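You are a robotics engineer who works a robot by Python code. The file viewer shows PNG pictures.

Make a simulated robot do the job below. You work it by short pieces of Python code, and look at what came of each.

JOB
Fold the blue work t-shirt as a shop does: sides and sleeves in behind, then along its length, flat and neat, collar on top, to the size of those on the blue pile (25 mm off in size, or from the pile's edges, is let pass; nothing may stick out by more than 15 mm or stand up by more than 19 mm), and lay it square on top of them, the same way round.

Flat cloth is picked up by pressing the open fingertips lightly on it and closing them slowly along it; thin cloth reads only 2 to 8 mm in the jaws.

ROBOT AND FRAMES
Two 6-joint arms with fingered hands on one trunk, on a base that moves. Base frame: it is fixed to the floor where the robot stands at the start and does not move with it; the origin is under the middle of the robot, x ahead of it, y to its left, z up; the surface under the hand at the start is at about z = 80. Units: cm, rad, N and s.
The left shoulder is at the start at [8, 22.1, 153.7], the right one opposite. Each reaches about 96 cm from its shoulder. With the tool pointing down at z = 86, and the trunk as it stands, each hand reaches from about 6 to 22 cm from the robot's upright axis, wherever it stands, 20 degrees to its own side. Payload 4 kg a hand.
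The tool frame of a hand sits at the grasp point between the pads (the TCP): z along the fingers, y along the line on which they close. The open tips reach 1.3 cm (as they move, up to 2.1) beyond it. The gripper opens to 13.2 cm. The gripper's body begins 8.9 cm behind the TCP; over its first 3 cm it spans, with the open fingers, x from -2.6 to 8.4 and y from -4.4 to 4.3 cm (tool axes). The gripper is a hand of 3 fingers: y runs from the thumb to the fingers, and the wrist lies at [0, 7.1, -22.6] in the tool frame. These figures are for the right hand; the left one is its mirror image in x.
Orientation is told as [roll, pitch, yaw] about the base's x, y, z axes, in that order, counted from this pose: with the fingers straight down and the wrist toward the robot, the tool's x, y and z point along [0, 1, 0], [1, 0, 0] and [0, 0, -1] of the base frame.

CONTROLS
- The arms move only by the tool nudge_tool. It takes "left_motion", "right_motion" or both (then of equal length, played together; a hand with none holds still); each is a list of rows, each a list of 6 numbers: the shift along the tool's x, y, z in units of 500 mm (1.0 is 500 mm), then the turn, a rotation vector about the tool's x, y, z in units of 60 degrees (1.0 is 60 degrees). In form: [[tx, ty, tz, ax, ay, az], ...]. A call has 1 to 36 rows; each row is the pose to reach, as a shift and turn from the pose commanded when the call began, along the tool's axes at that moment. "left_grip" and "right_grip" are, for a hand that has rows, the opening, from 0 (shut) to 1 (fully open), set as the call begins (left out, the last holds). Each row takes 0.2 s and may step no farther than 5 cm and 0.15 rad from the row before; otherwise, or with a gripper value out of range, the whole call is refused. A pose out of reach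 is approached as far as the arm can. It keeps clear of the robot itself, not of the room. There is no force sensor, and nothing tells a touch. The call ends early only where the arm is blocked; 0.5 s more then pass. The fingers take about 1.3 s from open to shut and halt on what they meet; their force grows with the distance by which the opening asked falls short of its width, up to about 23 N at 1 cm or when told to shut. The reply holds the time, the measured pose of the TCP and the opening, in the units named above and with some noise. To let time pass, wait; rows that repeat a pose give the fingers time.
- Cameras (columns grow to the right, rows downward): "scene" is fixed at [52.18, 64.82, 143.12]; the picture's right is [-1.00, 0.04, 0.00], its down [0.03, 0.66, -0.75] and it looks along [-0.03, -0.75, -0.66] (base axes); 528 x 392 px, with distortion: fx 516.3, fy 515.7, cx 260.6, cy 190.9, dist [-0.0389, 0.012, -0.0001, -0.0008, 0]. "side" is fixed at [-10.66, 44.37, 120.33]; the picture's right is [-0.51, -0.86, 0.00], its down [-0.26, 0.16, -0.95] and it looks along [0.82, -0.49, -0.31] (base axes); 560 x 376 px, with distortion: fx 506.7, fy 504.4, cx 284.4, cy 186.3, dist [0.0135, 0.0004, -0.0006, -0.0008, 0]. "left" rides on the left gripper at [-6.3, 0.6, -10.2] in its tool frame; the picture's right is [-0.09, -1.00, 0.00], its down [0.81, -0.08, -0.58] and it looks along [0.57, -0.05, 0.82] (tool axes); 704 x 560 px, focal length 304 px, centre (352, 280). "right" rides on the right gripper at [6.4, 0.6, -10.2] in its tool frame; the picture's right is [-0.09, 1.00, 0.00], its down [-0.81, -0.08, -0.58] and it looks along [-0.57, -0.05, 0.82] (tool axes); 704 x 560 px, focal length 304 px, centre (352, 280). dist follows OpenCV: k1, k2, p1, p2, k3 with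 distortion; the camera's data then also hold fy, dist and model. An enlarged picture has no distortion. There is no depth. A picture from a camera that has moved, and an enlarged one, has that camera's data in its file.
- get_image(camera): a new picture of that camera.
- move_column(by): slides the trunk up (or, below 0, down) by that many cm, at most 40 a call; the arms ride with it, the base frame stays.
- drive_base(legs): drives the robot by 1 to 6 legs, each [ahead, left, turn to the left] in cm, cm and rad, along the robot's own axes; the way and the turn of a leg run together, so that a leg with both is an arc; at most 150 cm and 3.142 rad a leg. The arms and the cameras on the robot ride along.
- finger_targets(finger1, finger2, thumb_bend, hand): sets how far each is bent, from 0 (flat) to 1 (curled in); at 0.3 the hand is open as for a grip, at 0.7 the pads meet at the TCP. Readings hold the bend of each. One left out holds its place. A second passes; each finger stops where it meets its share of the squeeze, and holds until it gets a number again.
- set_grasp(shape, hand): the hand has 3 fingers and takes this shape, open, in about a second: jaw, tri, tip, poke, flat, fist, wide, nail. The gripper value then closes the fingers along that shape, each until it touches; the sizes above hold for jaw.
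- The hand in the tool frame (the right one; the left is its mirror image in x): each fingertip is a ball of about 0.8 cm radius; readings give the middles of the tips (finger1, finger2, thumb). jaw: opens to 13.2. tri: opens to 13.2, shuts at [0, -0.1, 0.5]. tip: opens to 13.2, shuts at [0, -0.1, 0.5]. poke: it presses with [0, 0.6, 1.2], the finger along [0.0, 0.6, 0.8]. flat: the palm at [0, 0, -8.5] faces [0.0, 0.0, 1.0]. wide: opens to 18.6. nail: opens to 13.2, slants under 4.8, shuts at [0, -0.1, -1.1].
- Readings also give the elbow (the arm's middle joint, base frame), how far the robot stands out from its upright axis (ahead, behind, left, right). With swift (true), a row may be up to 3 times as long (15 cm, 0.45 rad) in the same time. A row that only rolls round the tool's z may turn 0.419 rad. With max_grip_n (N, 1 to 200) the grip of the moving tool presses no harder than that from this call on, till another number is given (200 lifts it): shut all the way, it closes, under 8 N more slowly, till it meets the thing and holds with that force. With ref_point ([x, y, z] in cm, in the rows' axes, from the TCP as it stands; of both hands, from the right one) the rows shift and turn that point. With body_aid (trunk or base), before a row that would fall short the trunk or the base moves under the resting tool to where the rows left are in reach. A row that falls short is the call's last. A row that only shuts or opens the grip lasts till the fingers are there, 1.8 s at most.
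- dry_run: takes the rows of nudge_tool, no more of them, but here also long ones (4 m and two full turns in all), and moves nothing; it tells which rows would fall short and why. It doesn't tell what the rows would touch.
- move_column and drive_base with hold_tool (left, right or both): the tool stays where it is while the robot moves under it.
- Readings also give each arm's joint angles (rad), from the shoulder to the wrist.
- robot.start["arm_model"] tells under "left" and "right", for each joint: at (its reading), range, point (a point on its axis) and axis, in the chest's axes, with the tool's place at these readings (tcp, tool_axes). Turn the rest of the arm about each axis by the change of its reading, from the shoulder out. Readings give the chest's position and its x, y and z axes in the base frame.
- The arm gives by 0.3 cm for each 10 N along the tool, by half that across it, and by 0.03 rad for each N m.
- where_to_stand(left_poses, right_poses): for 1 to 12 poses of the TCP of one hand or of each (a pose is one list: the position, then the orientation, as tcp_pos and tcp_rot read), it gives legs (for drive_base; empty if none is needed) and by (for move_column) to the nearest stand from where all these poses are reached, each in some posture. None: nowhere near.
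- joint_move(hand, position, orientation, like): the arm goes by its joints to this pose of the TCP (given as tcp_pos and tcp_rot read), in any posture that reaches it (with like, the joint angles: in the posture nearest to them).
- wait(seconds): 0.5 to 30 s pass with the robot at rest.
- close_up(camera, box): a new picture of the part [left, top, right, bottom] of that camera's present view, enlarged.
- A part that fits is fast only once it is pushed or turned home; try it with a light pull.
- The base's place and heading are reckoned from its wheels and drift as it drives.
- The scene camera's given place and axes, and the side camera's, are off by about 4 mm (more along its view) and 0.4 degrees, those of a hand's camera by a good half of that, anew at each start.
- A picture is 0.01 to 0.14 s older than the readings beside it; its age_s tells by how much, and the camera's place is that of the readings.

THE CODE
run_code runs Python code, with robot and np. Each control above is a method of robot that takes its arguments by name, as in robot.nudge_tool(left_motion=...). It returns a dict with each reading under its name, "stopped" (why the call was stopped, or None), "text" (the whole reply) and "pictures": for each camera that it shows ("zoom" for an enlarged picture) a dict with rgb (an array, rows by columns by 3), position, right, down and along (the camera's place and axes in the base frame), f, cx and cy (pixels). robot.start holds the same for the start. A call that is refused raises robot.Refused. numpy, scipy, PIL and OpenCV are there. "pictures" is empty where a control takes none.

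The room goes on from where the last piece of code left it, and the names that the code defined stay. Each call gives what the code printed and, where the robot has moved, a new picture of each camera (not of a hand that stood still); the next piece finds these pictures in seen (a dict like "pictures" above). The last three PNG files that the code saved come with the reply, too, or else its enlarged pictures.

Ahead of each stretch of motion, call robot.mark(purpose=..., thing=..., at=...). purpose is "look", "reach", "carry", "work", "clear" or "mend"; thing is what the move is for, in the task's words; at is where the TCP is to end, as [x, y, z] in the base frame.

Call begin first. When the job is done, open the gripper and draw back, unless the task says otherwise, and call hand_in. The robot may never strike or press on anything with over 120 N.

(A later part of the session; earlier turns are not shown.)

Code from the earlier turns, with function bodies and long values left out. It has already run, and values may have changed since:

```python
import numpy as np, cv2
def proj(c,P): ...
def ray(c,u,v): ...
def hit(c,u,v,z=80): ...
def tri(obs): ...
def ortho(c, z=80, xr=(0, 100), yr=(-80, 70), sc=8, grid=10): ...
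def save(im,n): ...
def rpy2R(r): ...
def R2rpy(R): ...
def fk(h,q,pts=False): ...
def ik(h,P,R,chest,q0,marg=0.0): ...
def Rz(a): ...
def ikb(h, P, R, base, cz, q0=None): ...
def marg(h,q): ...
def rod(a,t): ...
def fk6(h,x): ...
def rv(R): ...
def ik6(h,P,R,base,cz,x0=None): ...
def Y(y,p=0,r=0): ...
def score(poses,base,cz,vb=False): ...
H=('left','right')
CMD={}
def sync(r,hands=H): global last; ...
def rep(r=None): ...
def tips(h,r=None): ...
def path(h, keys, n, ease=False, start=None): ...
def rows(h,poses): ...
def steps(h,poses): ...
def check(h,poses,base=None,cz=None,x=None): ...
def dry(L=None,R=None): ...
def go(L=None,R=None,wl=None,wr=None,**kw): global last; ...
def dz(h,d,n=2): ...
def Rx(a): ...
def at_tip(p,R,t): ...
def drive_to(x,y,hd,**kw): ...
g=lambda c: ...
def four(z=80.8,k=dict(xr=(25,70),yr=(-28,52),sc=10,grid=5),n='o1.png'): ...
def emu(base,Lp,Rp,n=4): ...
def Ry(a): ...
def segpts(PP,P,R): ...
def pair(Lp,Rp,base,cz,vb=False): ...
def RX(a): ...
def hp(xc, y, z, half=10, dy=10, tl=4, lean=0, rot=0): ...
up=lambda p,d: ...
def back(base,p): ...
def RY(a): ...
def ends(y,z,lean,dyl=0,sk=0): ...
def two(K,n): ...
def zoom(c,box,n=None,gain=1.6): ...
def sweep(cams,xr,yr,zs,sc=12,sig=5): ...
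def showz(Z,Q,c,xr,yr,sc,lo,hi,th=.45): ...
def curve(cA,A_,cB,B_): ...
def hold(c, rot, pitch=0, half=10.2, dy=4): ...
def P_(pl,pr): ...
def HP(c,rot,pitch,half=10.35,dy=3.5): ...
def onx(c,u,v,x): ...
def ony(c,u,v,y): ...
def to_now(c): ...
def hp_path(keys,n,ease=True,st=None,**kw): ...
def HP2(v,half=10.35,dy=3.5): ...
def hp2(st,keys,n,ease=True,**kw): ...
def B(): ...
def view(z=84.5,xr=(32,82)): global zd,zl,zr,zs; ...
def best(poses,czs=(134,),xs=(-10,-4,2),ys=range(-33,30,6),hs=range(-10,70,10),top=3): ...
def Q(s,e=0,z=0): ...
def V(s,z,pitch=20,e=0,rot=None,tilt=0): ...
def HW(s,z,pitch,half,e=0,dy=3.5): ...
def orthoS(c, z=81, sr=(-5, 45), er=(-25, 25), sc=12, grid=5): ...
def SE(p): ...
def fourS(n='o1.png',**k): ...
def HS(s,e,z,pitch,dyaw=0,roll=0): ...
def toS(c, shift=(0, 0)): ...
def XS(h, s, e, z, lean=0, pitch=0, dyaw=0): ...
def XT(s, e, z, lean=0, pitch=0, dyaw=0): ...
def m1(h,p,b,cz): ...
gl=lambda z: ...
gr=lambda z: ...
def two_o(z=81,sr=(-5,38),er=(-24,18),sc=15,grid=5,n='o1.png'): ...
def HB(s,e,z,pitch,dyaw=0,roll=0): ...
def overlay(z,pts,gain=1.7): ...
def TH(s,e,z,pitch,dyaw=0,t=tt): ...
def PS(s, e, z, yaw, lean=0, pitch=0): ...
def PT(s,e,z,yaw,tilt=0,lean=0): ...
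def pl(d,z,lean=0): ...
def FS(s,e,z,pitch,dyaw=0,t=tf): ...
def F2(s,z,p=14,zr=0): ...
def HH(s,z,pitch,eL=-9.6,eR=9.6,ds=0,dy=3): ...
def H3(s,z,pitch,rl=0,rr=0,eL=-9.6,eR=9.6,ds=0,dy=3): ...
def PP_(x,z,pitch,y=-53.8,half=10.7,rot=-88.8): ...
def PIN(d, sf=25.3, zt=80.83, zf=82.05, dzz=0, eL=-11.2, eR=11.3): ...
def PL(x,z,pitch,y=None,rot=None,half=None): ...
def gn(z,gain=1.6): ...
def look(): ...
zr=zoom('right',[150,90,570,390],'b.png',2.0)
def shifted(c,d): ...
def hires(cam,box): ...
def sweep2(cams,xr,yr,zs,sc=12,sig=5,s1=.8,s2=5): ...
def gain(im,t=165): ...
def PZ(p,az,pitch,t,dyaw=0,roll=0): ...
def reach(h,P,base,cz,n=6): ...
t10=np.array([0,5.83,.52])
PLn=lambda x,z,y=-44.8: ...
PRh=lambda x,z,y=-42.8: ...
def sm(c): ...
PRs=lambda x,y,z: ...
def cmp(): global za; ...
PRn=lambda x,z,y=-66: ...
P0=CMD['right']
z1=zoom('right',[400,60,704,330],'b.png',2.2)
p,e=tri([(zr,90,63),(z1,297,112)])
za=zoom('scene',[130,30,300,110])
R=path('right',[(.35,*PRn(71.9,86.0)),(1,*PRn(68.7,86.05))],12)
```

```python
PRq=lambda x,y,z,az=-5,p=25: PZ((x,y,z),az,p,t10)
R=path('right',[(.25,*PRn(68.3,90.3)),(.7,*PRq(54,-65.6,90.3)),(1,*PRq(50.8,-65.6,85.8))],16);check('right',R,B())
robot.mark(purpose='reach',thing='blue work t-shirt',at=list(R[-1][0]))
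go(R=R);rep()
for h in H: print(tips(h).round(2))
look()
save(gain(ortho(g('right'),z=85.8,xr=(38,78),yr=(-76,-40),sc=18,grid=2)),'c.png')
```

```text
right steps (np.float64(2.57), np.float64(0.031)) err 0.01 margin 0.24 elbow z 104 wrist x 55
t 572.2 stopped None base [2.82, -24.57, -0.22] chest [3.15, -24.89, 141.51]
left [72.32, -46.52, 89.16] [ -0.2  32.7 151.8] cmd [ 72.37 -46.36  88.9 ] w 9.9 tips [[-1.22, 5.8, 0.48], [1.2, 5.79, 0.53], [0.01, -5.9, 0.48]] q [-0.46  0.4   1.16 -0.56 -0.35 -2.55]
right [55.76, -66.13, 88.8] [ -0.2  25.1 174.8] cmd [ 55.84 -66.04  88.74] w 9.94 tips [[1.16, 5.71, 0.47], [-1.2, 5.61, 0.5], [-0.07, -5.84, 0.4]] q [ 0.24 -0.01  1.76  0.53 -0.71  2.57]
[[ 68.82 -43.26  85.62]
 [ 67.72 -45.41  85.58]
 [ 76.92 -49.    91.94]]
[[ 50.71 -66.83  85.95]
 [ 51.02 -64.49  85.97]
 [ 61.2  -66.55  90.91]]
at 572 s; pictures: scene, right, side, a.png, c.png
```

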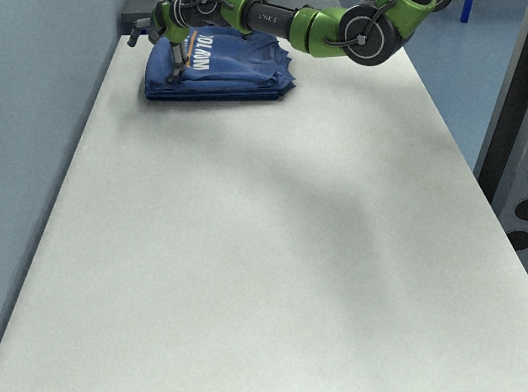

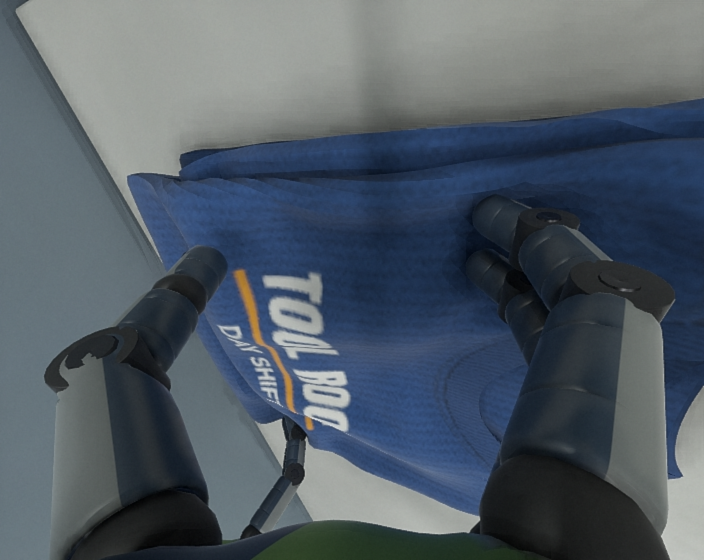

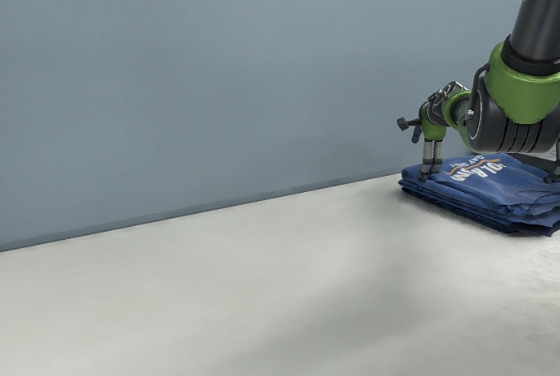

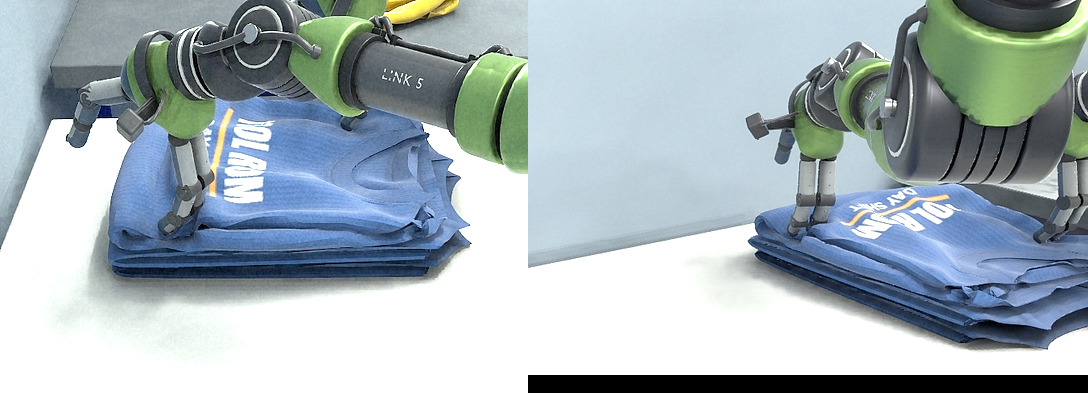

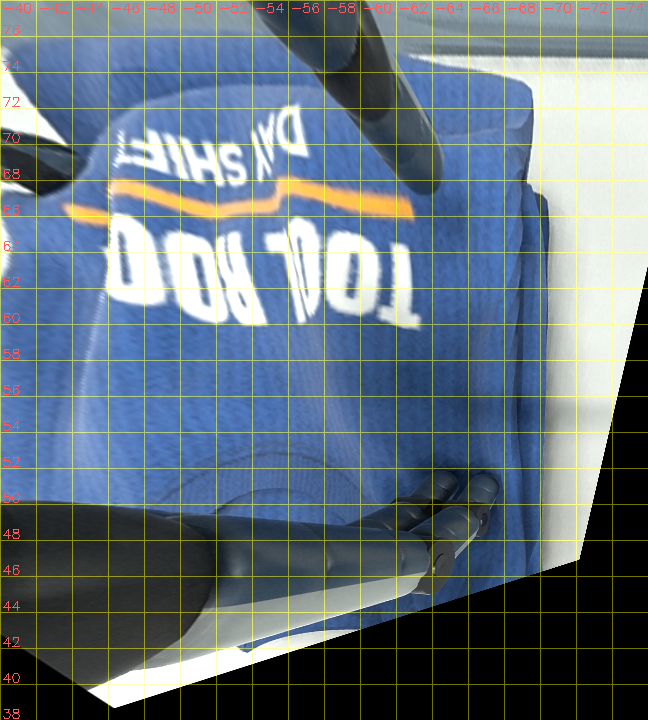

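```python
rep()
for h in H: print(tips(h).round(2))
look()
```

```text
t 572.2 stopped None base [2.82, -24.57, -0.22] chest [3.15, -24.89, 141.51]
left [72.32, -46.52, 89.16] [ -0.2  32.7 151.8] cmd [ 72.37 -46.36  88.9 ] w 9.9 tips [[-1.22, 5.8, 0.48], [1.2, 5.79, 0.53], [0.01, -5.9, 0.48]] q [-0.46  0.4   1.16 -0.56 -0.35 -2.55]
right [55.76, -66.13, 88.8] [ -0.2  25.1 174.8] cmd [ 55.84 -66.04  88.74] w 9.94 tips [[1.16, 5.71, 0.47], [-1.2, 5.61, 0.5], [-0.07, -5.84, 0.4]] q [ 0.24 -0.01  1.76  0.53 -0.71  2.57]
[[ 68.82 -43.26  85.62]
 [ 67.72 -45.41  85.58]
 [ 76.92 -49.    91.94]]
[[ 50.71 -66.83  85.95]
 [ 51.02 -64.49  85.97]
 [ 61.2  -66.55  90.91]]
at 572 s; pictures: a.png
```

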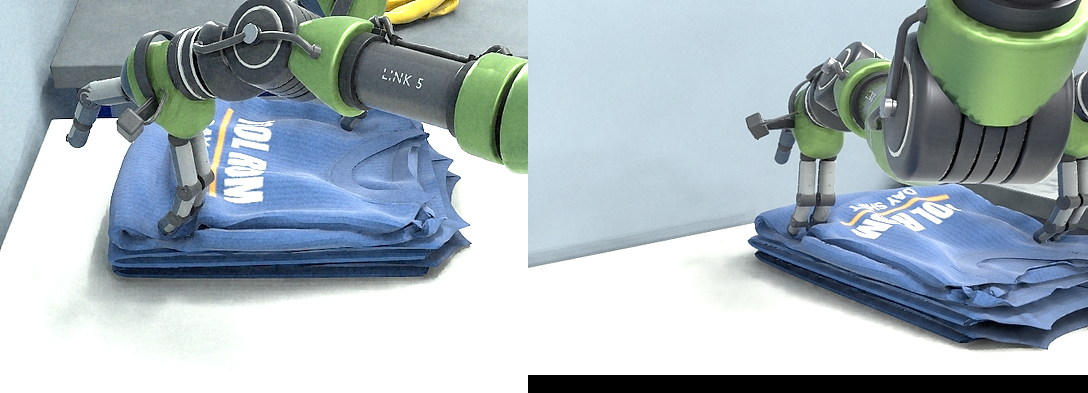

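```python
za=zoom('scene',[130,10,300,110]);A0=gn(za)
def cmp():
    global za
    za=zoom('scene',[130,10,300,110]);save(cv2.resize(np.vstack([A0[30:370],gn(za)[30:370]]),None,fx=1.6,fy=1.6,interpolation=cv2.INTER_CUBIC),'b.png')
R=path('right',[(1,*PRq(47.4,-66.1,85.55))],9,ease=True);check('right',R,B())
robot.mark(purpose='work',thing='blue work t-shirt',at=list(R[-1][0]))
go(R=R);rep()
for h in H: print(tips(h).round(2))
cmp();look()
```

```text
right steps (np.float64(0.49), np.float64(0.0)) err 0.01 margin 0.43 elbow z 104 wrist x 40
t 574.6 stopped None base [2.82, -24.57, -0.22] chest [3.16, -24.87, 141.51]
left [72.32, -46.52, 89.16] [ -0.1  32.7 151.8] cmd [ 72.37 -46.36  88.9 ] w 9.9 tips [[-1.22, 5.8, 0.48], [1.2, 5.79, 0.53], [0.01, -5.9, 0.48]] q [-0.46  0.4   1.16 -0.56 -0.35 -2.55]
right [52.46, -66.6, 88.62] [ -0.3  25.1 174.7] cmd [ 52.44 -66.54  88.49] w 10.08 tips [[1.21, 5.65, 0.55], [-1.22, 5.79, 0.49], [-0.07, -5.84, 0.4]] q [ 0.29 -0.09  1.83  0.59 -0.74  2.5 ]
[[ 68.83 -43.26  85.62]
 [ 67.71 -45.41  85.58]
 [ 76.92 -49.    91.94]]
[[ 47.49 -67.35  85.72]
 [ 47.56 -64.92  85.73]
 [ 57.9  -67.03  90.73]]
at 575 s; pictures: scene, right, side, b.png, a.png
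```

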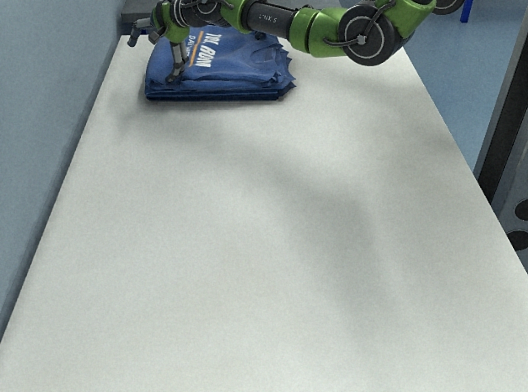

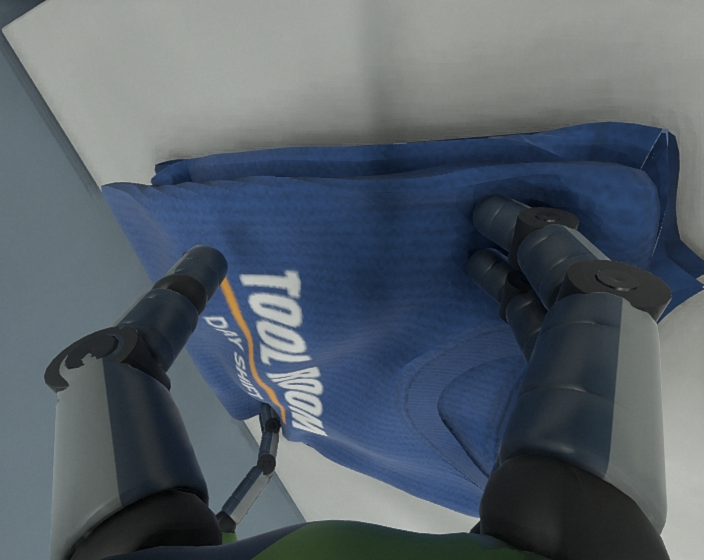

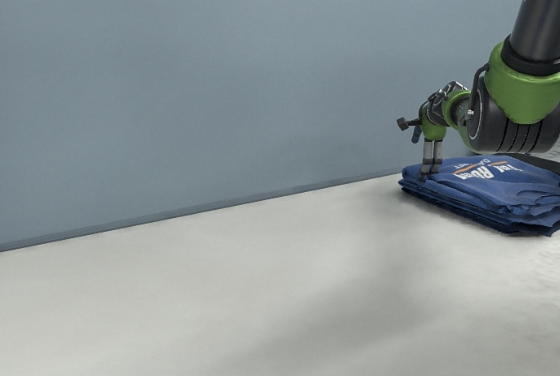

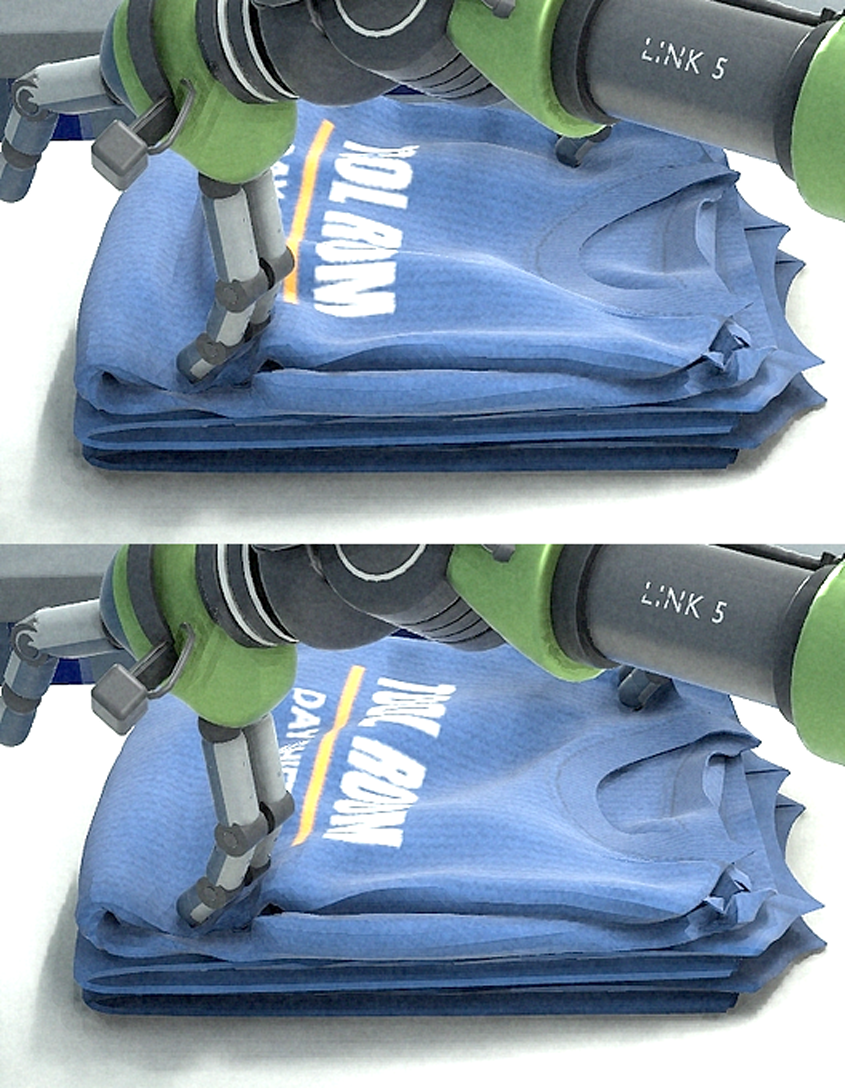

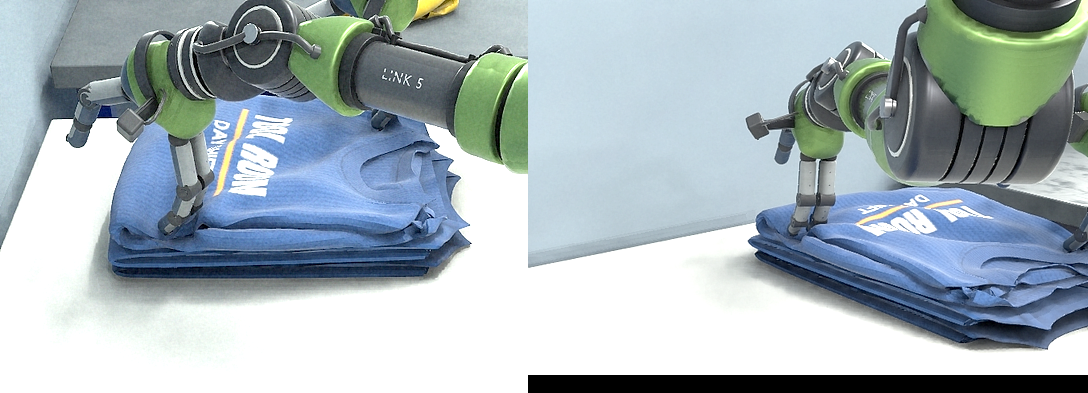

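```python
R=path('right',[(.4,*PRq(46.5,-66,90.5)),(1,*PRq(38,-59,96,5,22))],10,ease=True);check('right',R,B())
robot.mark(purpose='reach',thing='blue work t-shirt',at=list(R[-1][0]))
go(R=R);rep()
look()
z1=zoom('right',[200,90,560,400],'b.png',2.2)
save(gain(ortho(z1,z=85.5,xr=(36,60),yr=(-74,-38),sc=28,grid=2)),'c.png')
```

```text
right steps (np.float64(2.72), np.float64(0.043)) err 0.00 margin 0.22 elbow z 104 wrist x 37
t 577.5 stopped None base [2.82, -24.57, -0.22] chest [3.09, -24.87, 141.51]
left [72.32, -46.52, 89.16] [ -0.2  32.7 151.8] cmd [ 72.37 -46.36  88.9 ] w 9.9 tips [[-1.22, 5.8, 0.48], [1.2, 5.79, 0.53], [0.01, -5.9, 0.48]] q [-0.46  0.4   1.16 -0.56 -0.35 -2.55]
right [43.07, -58.65, 98.65] [  -0.1   22.  -175.1] cmd [ 43.19 -58.55  98.67] w 10.14 tips [[1.2, 5.76, 0.48], [-1.18, 5.95, 0.48], [-0.07, -5.84, 0.4]] q [ 0.28 -0.29  2.34  0.57 -1.11  2.57]
at 578 s; pictures: scene, right, side, a.png, b.png, c.png
```

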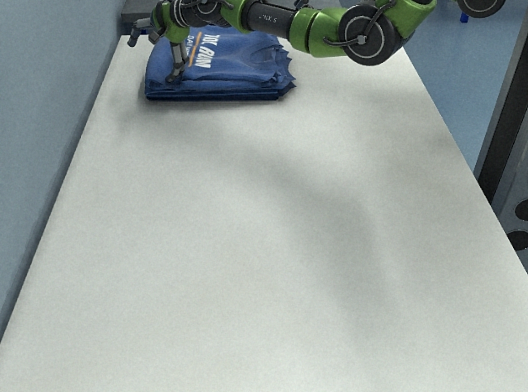

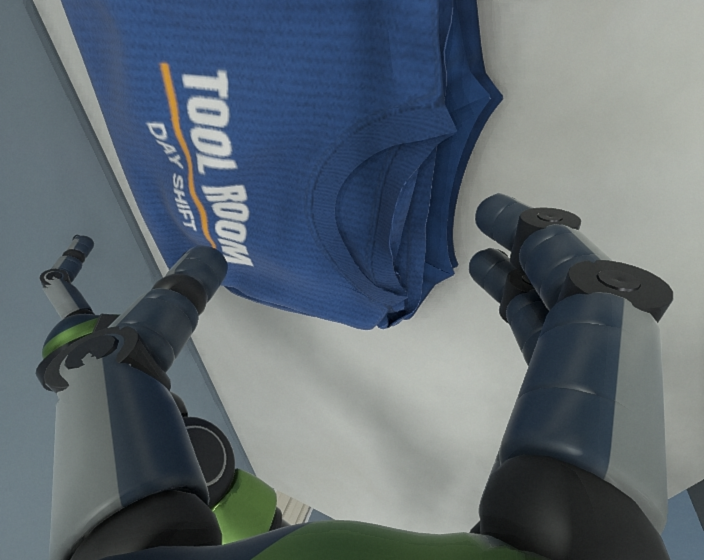

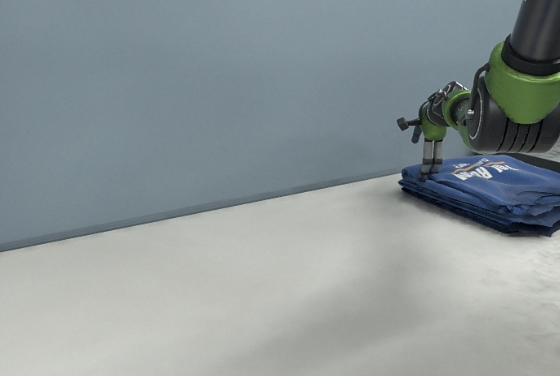

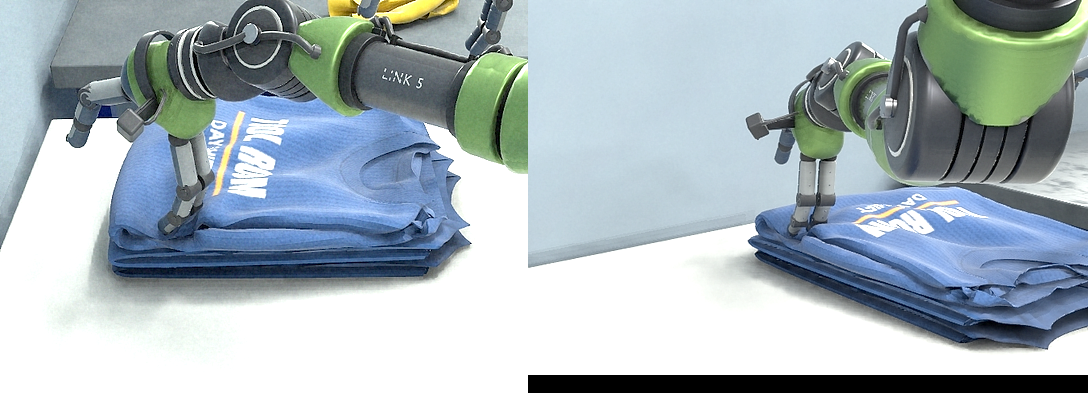

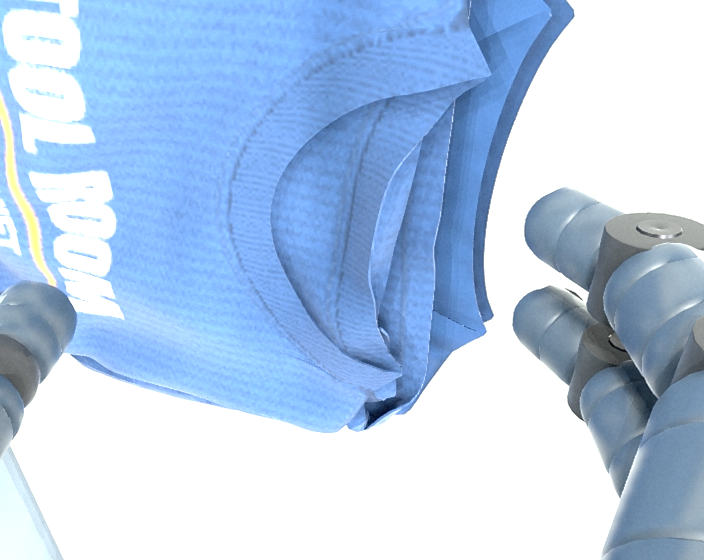

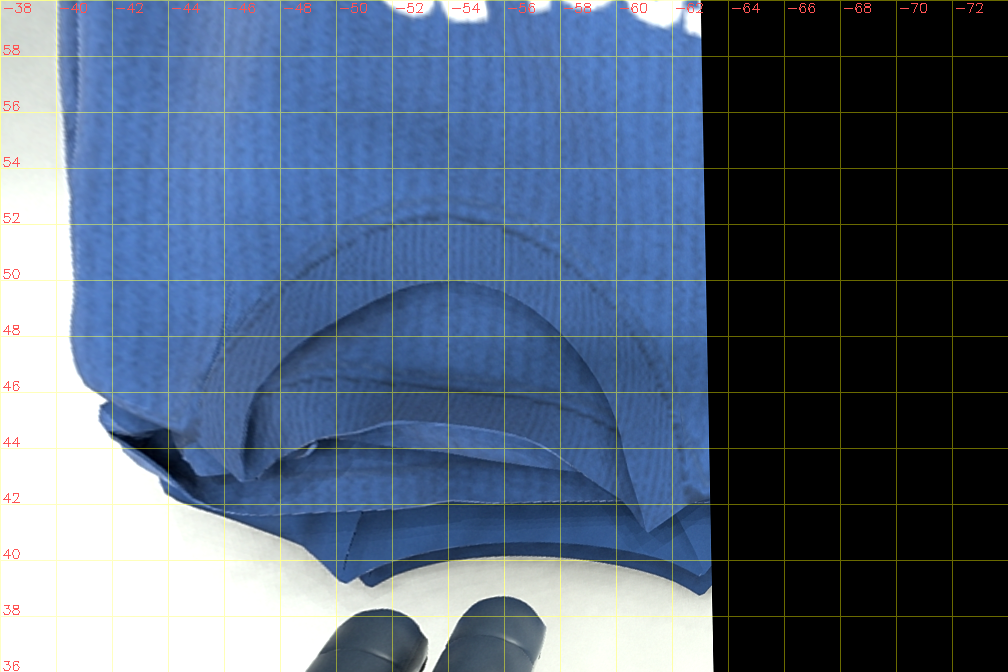

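```python
za=zoom('scene',[240,25,305,95],'a.png');zb=zoom('side',[480,175,560,230],'b.png')
z2=zoom('right',[340,200,460,345],'c.png',2.4)
```

```text
at 578 s; pictures: a.png, b.png, c.png
```

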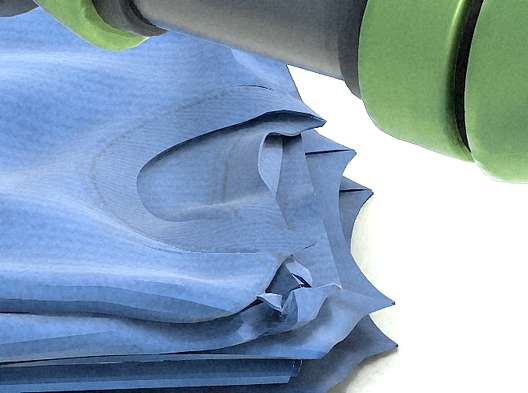

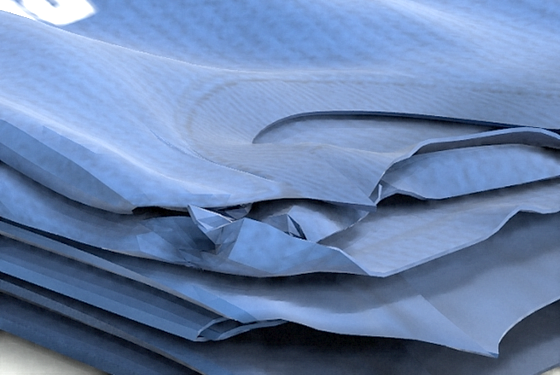

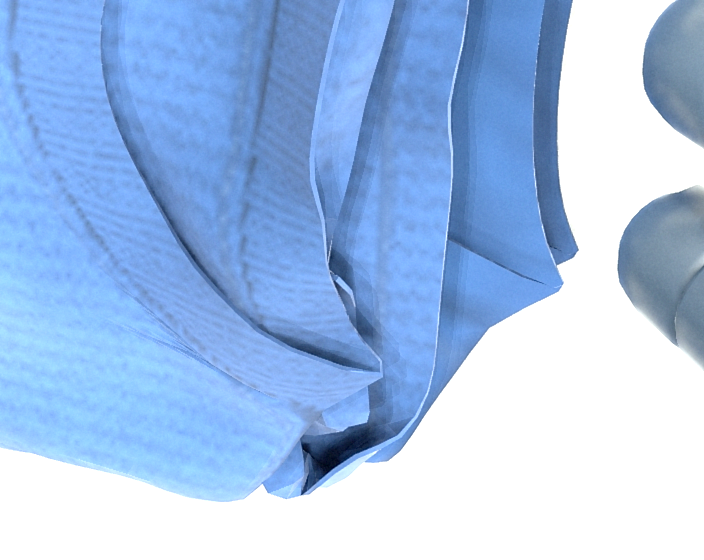

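```python
P_,_=tri([(za,395,303),(zb,497,355)]);print('pile tip fixed',P_.round(1),_)
print('pile tip by hand cam at z 83.2',hit(z2,562,287,83.2).round(1),hit(z2,562,287,82.7).round(1))
for n,a_,b_,c_ in [('left tip',(313,243),(375,208),(382,372)),('hem rim',(340,286),(370,274),(405,438)),('shoulder L',(243,312),(135,208),(235,500))]:
    p,e=tri([(za,*a_),(zb,*b_)]);print(n,p.round(1),np.round(e,2),'hand at z-0.5',hit(z2,*c_,p[2]-.5).round(1))
print('right tip',hit(z1,491,76,86).round(1),hit(z1,491,76,85.3).round(1),'scene',hit(za,326,121,86.5).round(1),hit(za,326,121,85.8).round(1), 'pile R tip',hit(za,356,152,83.7).round(1),hit(z1,551,15,83.2).round(1))
save(gain(ortho(g('right'),z=85.5,xr=(36,76),yr=(-74,-38),sc=20,grid=2)),'c.png')
```

```text
pile tip fixed [ 39.5 -44.1  83.4] [0.1981876789649787, 0.19818767896497058]
pile tip by hand cam at z 83.2 [ 39.2 -48.7  83.2] [ 39.2 -48.4  82.7]
left tip [ 43.2 -43.2  86.8] [0.21 0.21] hand at z-0.5 [ 42.7 -47.4  86.3]
hem rim [ 42.1 -41.8  85.5] [0.15 0.15] hand at z-0.5 [ 42.1 -44.3  85. ]
shoulder L [ 46.4 -37.1  87. ] [0.15 0.15] hand at z-0.5 [ 46.1 -42.   86.5]
right tip [ 40.9 -61.2  86. ] [ 41.  -61.   85.3] scene [ 41.8 -54.7  86.5] [ 41.7 -56.1  85.8] pile R tip [ 40.2 -57.3  83.7] [ 39.5 -62.7  83.2]
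at 578 s; pictures: c.png
```

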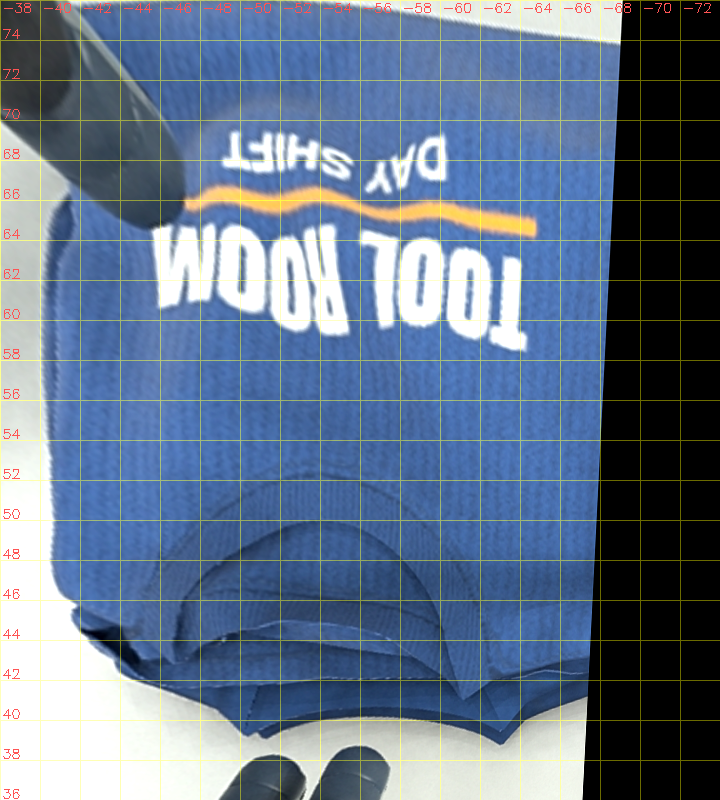

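```python
t0=np.array([0,0,.5])
PC=lambda x,y,z,p=4,az=4: PZ((x,y,z),az,p,t0)
R=path('right',[(.6,*PC(44.0,-52,90)),(1,*PC(44.25,-51.6,85.3))],12,ease=True);check('right',R,B())
robot.mark(purpose='reach',thing='collar of the blue work t-shirt',at=list(R[-1][0]))
go(R=R,wr=2.8);rep()
print(tips('right').round(2))
z1=zoom('right',[220,130,480,340],'b.png',2.4);za=zoom('scene',[240,25,305,95],'a.png');zb=zoom('side',[480,175,560,230],'c.png')
```

```text
right steps (np.float64(1.78), np.float64(0.06)) err 0.01 margin 0.08 elbow z 104 wrist x 36
t 580.3 stopped None base [2.82, -24.57, -0.22] chest [3.11, -24.87, 141.51]
left [72.31, -46.52, 89.17] [ -0.2  32.6 151.8] cmd [ 72.37 -46.36  88.9 ] w 9.94 tips [[-1.22, 5.8, 0.48], [1.2, 5.79, 0.53], [0.01, -5.9, 0.48]] q [-0.46  0.4   1.16 -0.56 -0.35 -2.55]
right [44.16, -51.66, 85.83] [  -0.1    4.3 -176. ] cmd [ 44.22 -51.6   85.8 ] w 2.93 tips [[1.15, 2.21, 0.56], [-1.17, 2.22, 0.52], [0.08, -2.38, 0.39]] q [-0.07 -0.22  2.01  0.17 -1.03  2.9 ]
[[ 42.08 -52.96  85.1 ]
 [ 41.91 -50.64  85.15]
 [ 46.56 -51.57  85.62]]
at 580 s; pictures: scene, right, side, b.png, a.png, c.png
```

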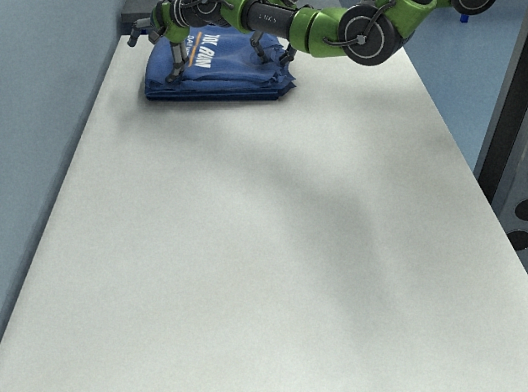

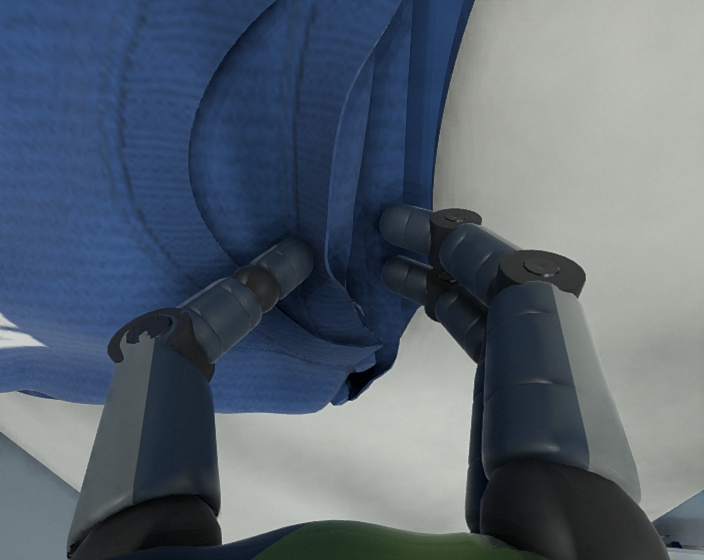

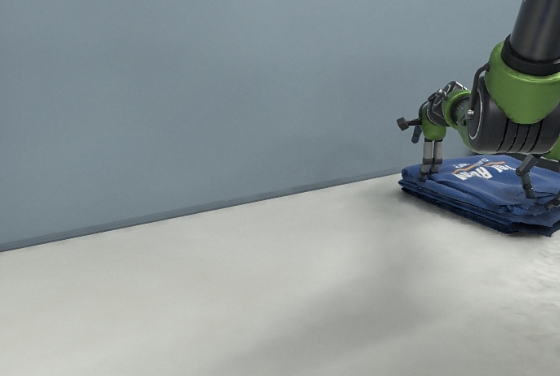

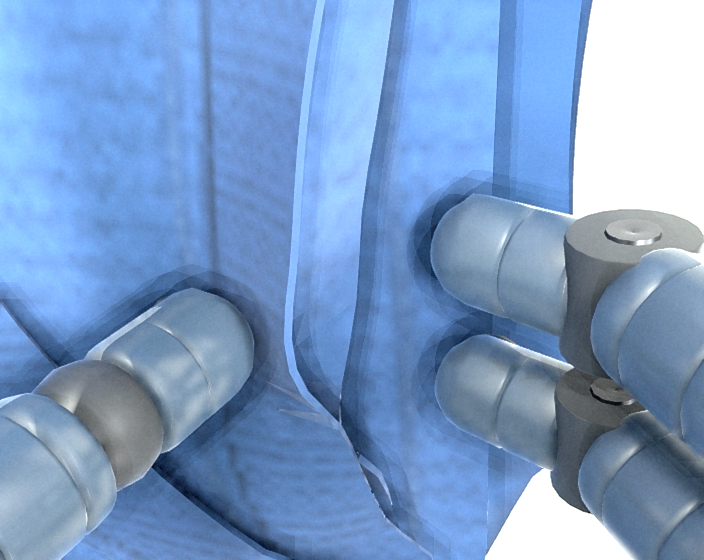

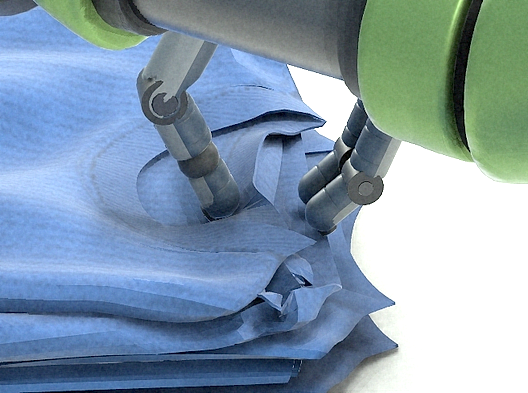

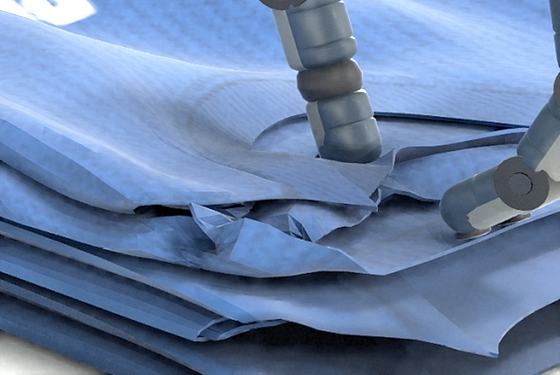

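```python
t35=np.array([0,2.57,.53])
PT_=lambda x,y,z,az=12,p=38: PZ((x,y,z),az,p,t35)
R=path('right',[(.25,*PC(43.4,-51.2,87.6,10,6)),(.6,*PT_(39.8,-48.2,86.6,11,32)),(.8,*PT_(40.2,-48,85.2)),(1,*PT_(42.2,-47.5,85.1))],14);check('right',R,B())
robot.mark(purpose='reach',thing='collar of the blue work t-shirt',at=list(R[-1][0]))
go(R=R,wr=3.5);rep()
print(tips('right').round(2))
z1=zoom('right',[220,130,480,340],'b.png',2.4);za=zoom('scene',[240,25,305,95],'a.png');zb=zoom('side',[480,175,560,230],'c.png')
```

```text
right steps (np.float64(1.03), np.float64(0.095)) err 0.01 margin 0.10 elbow z 104 wrist x 35
t 583.6 stopped None base [2.82, -24.57, -0.22] chest [3.09, -24.87, 141.51]
left [72.33, -46.53, 89.15] [ -0.2  32.7 151.8] cmd [ 72.37 -46.36  88.9 ] w 9.83 tips [[-1.22, 5.8, 0.48], [1.2, 5.79, 0.53], [0.01, -5.9, 0.48]] q [-0.46  0.41  1.16 -0.56 -0.35 -2.55]
right [43.79, -47.18, 87.11] [   0.1   37.8 -168.2] cmd [ 43.86 -47.15  87.1 ] w 3.65 tips [[1.18, 2.53, 0.56], [-1.26, 2.52, 0.5], [0.0, -2.71, 0.4]] q [-0.06 -0.51  2.01  1.18 -0.39  1.91]
[[ 42.41 -48.67  85.12]
 [ 41.89 -46.29  85.17]
 [ 46.13 -46.69  88.46]]
at 584 s; pictures: scene, right, side, b.png, a.png, c.png
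```

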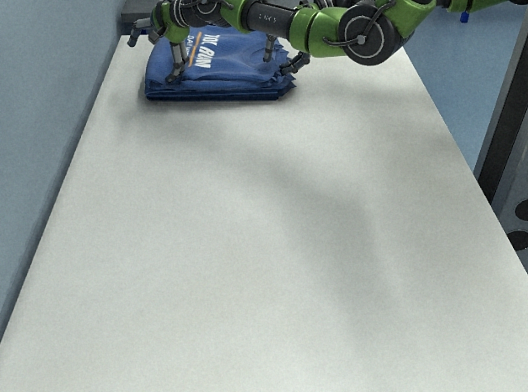

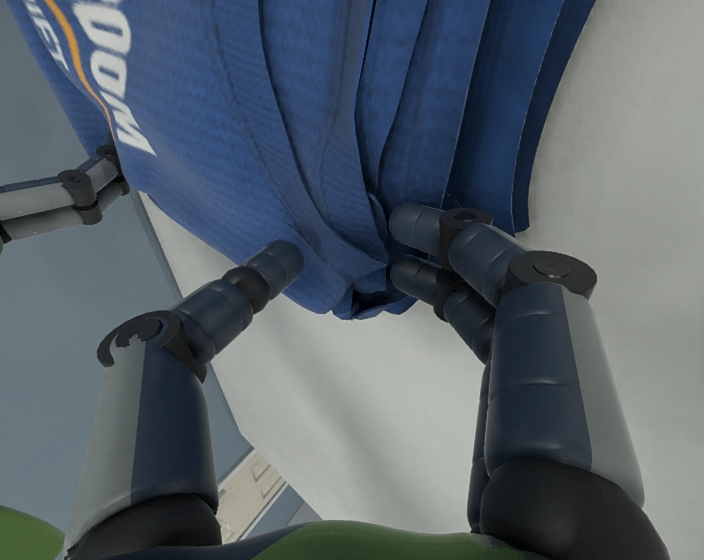

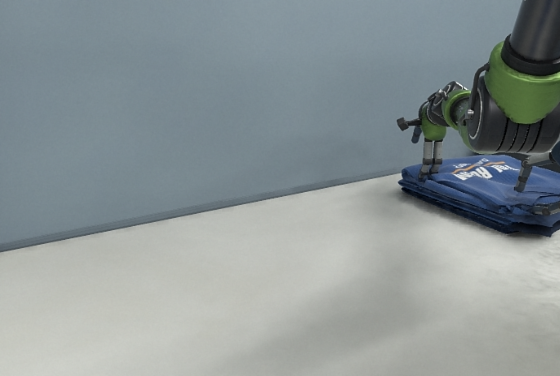

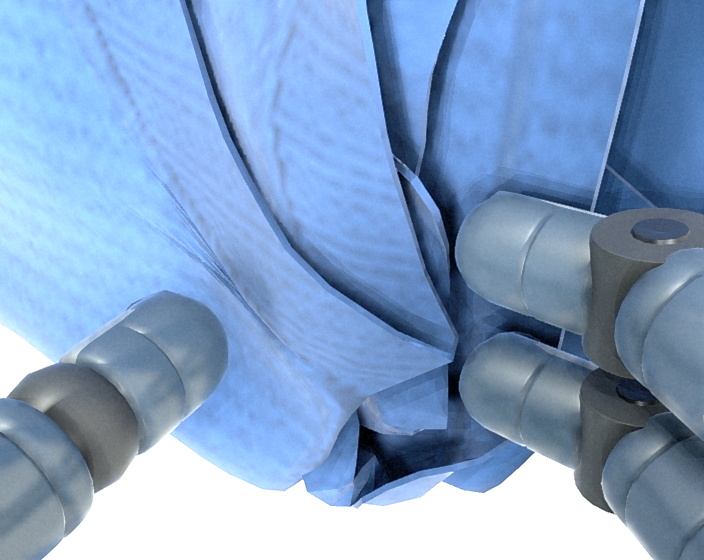

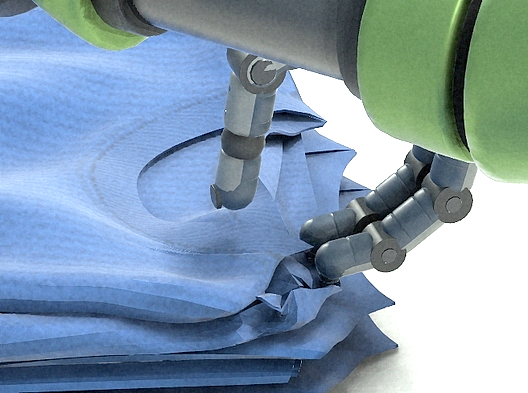

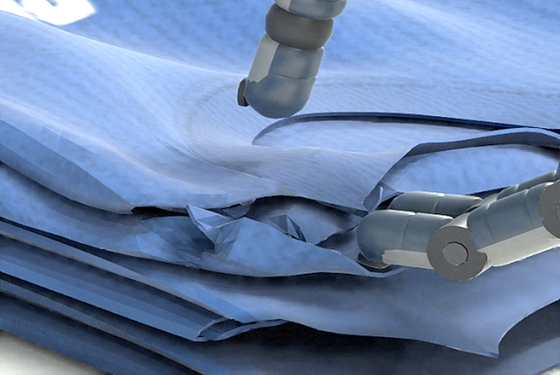

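```python
R=[PT_(42.35,-47.5,85.3)]+[PT_(42.5,-47.5,85.4)]*2
robot.mark(purpose='work',thing='collar of the blue work t-shirt',at=list(R[-1][0]))
go(R=R,wr=0,max_grip_n=7);rep()
print(tips('right').round(2))
z1=zoom('right',[220,130,480,340],'b.png',2.4);za=zoom('scene',[240,25,305,95],'a.png');zb=zoom('side',[480,175,560,230],'c.png')
```

```text
t 584.8 stopped None base [2.82, -24.57, -0.22] chest [3.06, -24.86, 141.51]
left [72.31, -46.52, 89.17] [ -0.2  32.7 151.8] cmd [ 72.37 -46.36  88.9 ] w 9.92 tips [[-1.22, 5.8, 0.48], [1.2, 5.79, 0.53], [0.01, -5.9, 0.48]] q [-0.46  0.41  1.16 -0.56 -0.35 -2.55]
right [44.08, -47.19, 87.4] [   0.1   37.8 -168.2] cmd [ 44.16 -47.15  87.4 ] w 0.99 tips [[1.23, 1.02, 0.49], [-1.3, 1.39, 0.64], [-0.05, -1.41, 0.4]] q [-0.06 -0.5   2.01  1.15 -0.39  1.94]
[[ 43.84 -48.5   86.39]
 [ 43.13 -46.06  86.04]
 [ 45.4  -46.86  87.95]]
at 585 s; pictures: scene, right, side, b.png, a.png, c.png
```

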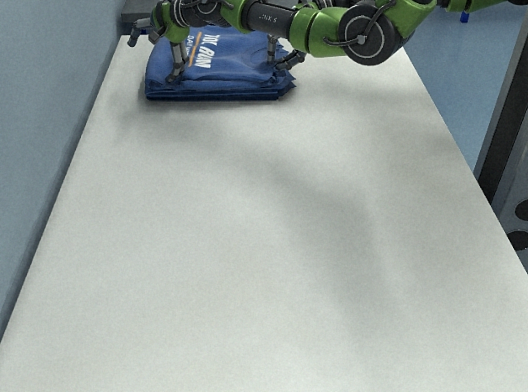

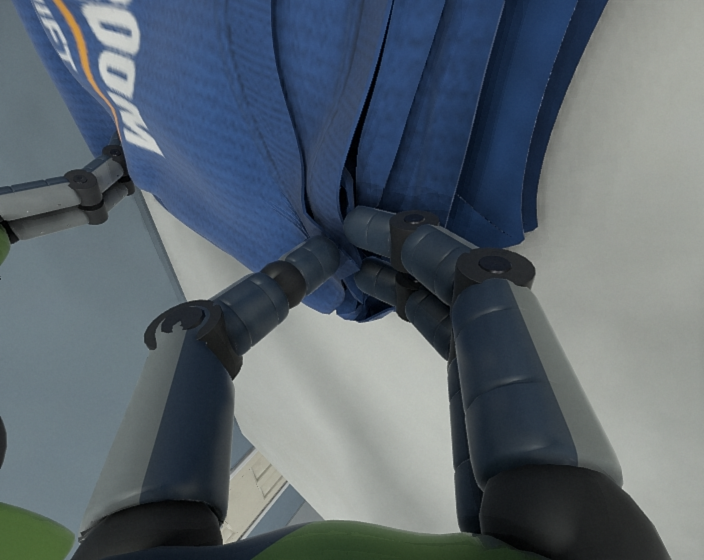

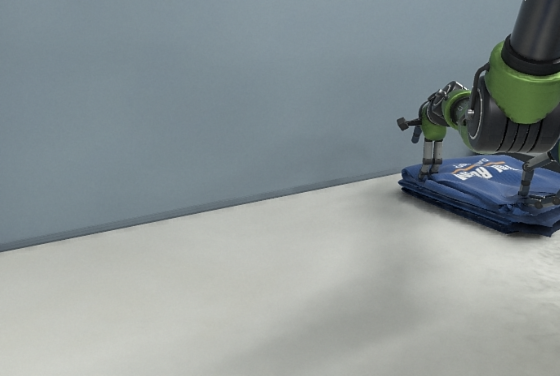

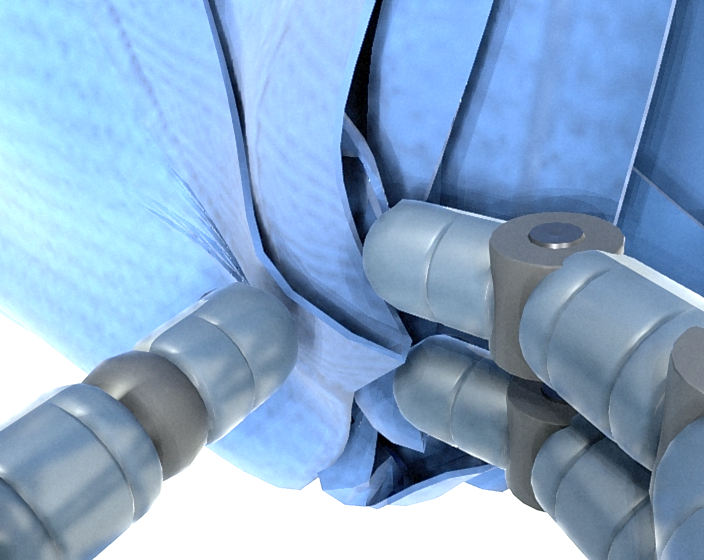

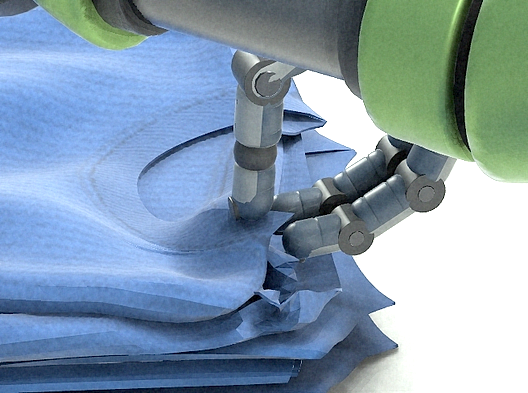

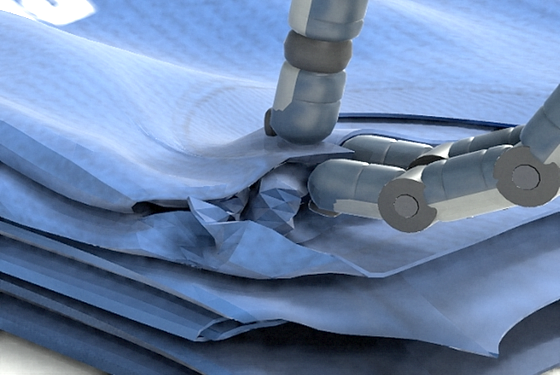

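```python
za=zoom('scene',[130,10,300,110]);A0=gn(za)
P0=CMD['right']
R=[P0,P0]+path('right',[(.35,P0[0]+[-.6,0,1.0],P0[1]),(1,P0[0]+[-3.4,0,1.0],P0[1])],9,ease=True)
robot.mark(purpose='work',thing='collar of the blue work t-shirt',at=list(R[-1][0]))
go(R=R);rep()
print(tips('right').round(2))
cmp();z1=zoom('right',[220,130,480,340],'a.png',2.4);zb=zoom('side',[480,175,560,230],'c.png')
```

```text
t 588.6 stopped None base [2.82, -24.57, -0.22] chest [3.04, -24.85, 141.51]
left [72.3, -46.53, 89.19] [ -0.1  32.6 151.8] cmd [ 72.37 -46.36  88.9 ] w 9.99 tips [[-1.22, 5.8, 0.48], [1.18, 5.68, 0.58], [0.01, -5.9, 0.48]] q [-0.46  0.41  1.16 -0.56 -0.35 -2.55]
right [40.71, -47.24, 88.4] [   0.1   37.9 -168.2] cmd [ 40.76 -47.15  88.4 ] w 0.0 tips [[1.21, 0.11, 0.56], [-1.18, 0.57, 0.73], [0.02, -0.65, 0.52]] q [-0.02 -0.59  2.09  1.22 -0.41  1.86]
[[ 41.21 -48.37  87.89]
 [ 40.47 -46.09  87.47]
 [ 41.53 -47.09  88.39]]
at 589 s; pictures: scene, right, side, b.png, a.png, c.png
```

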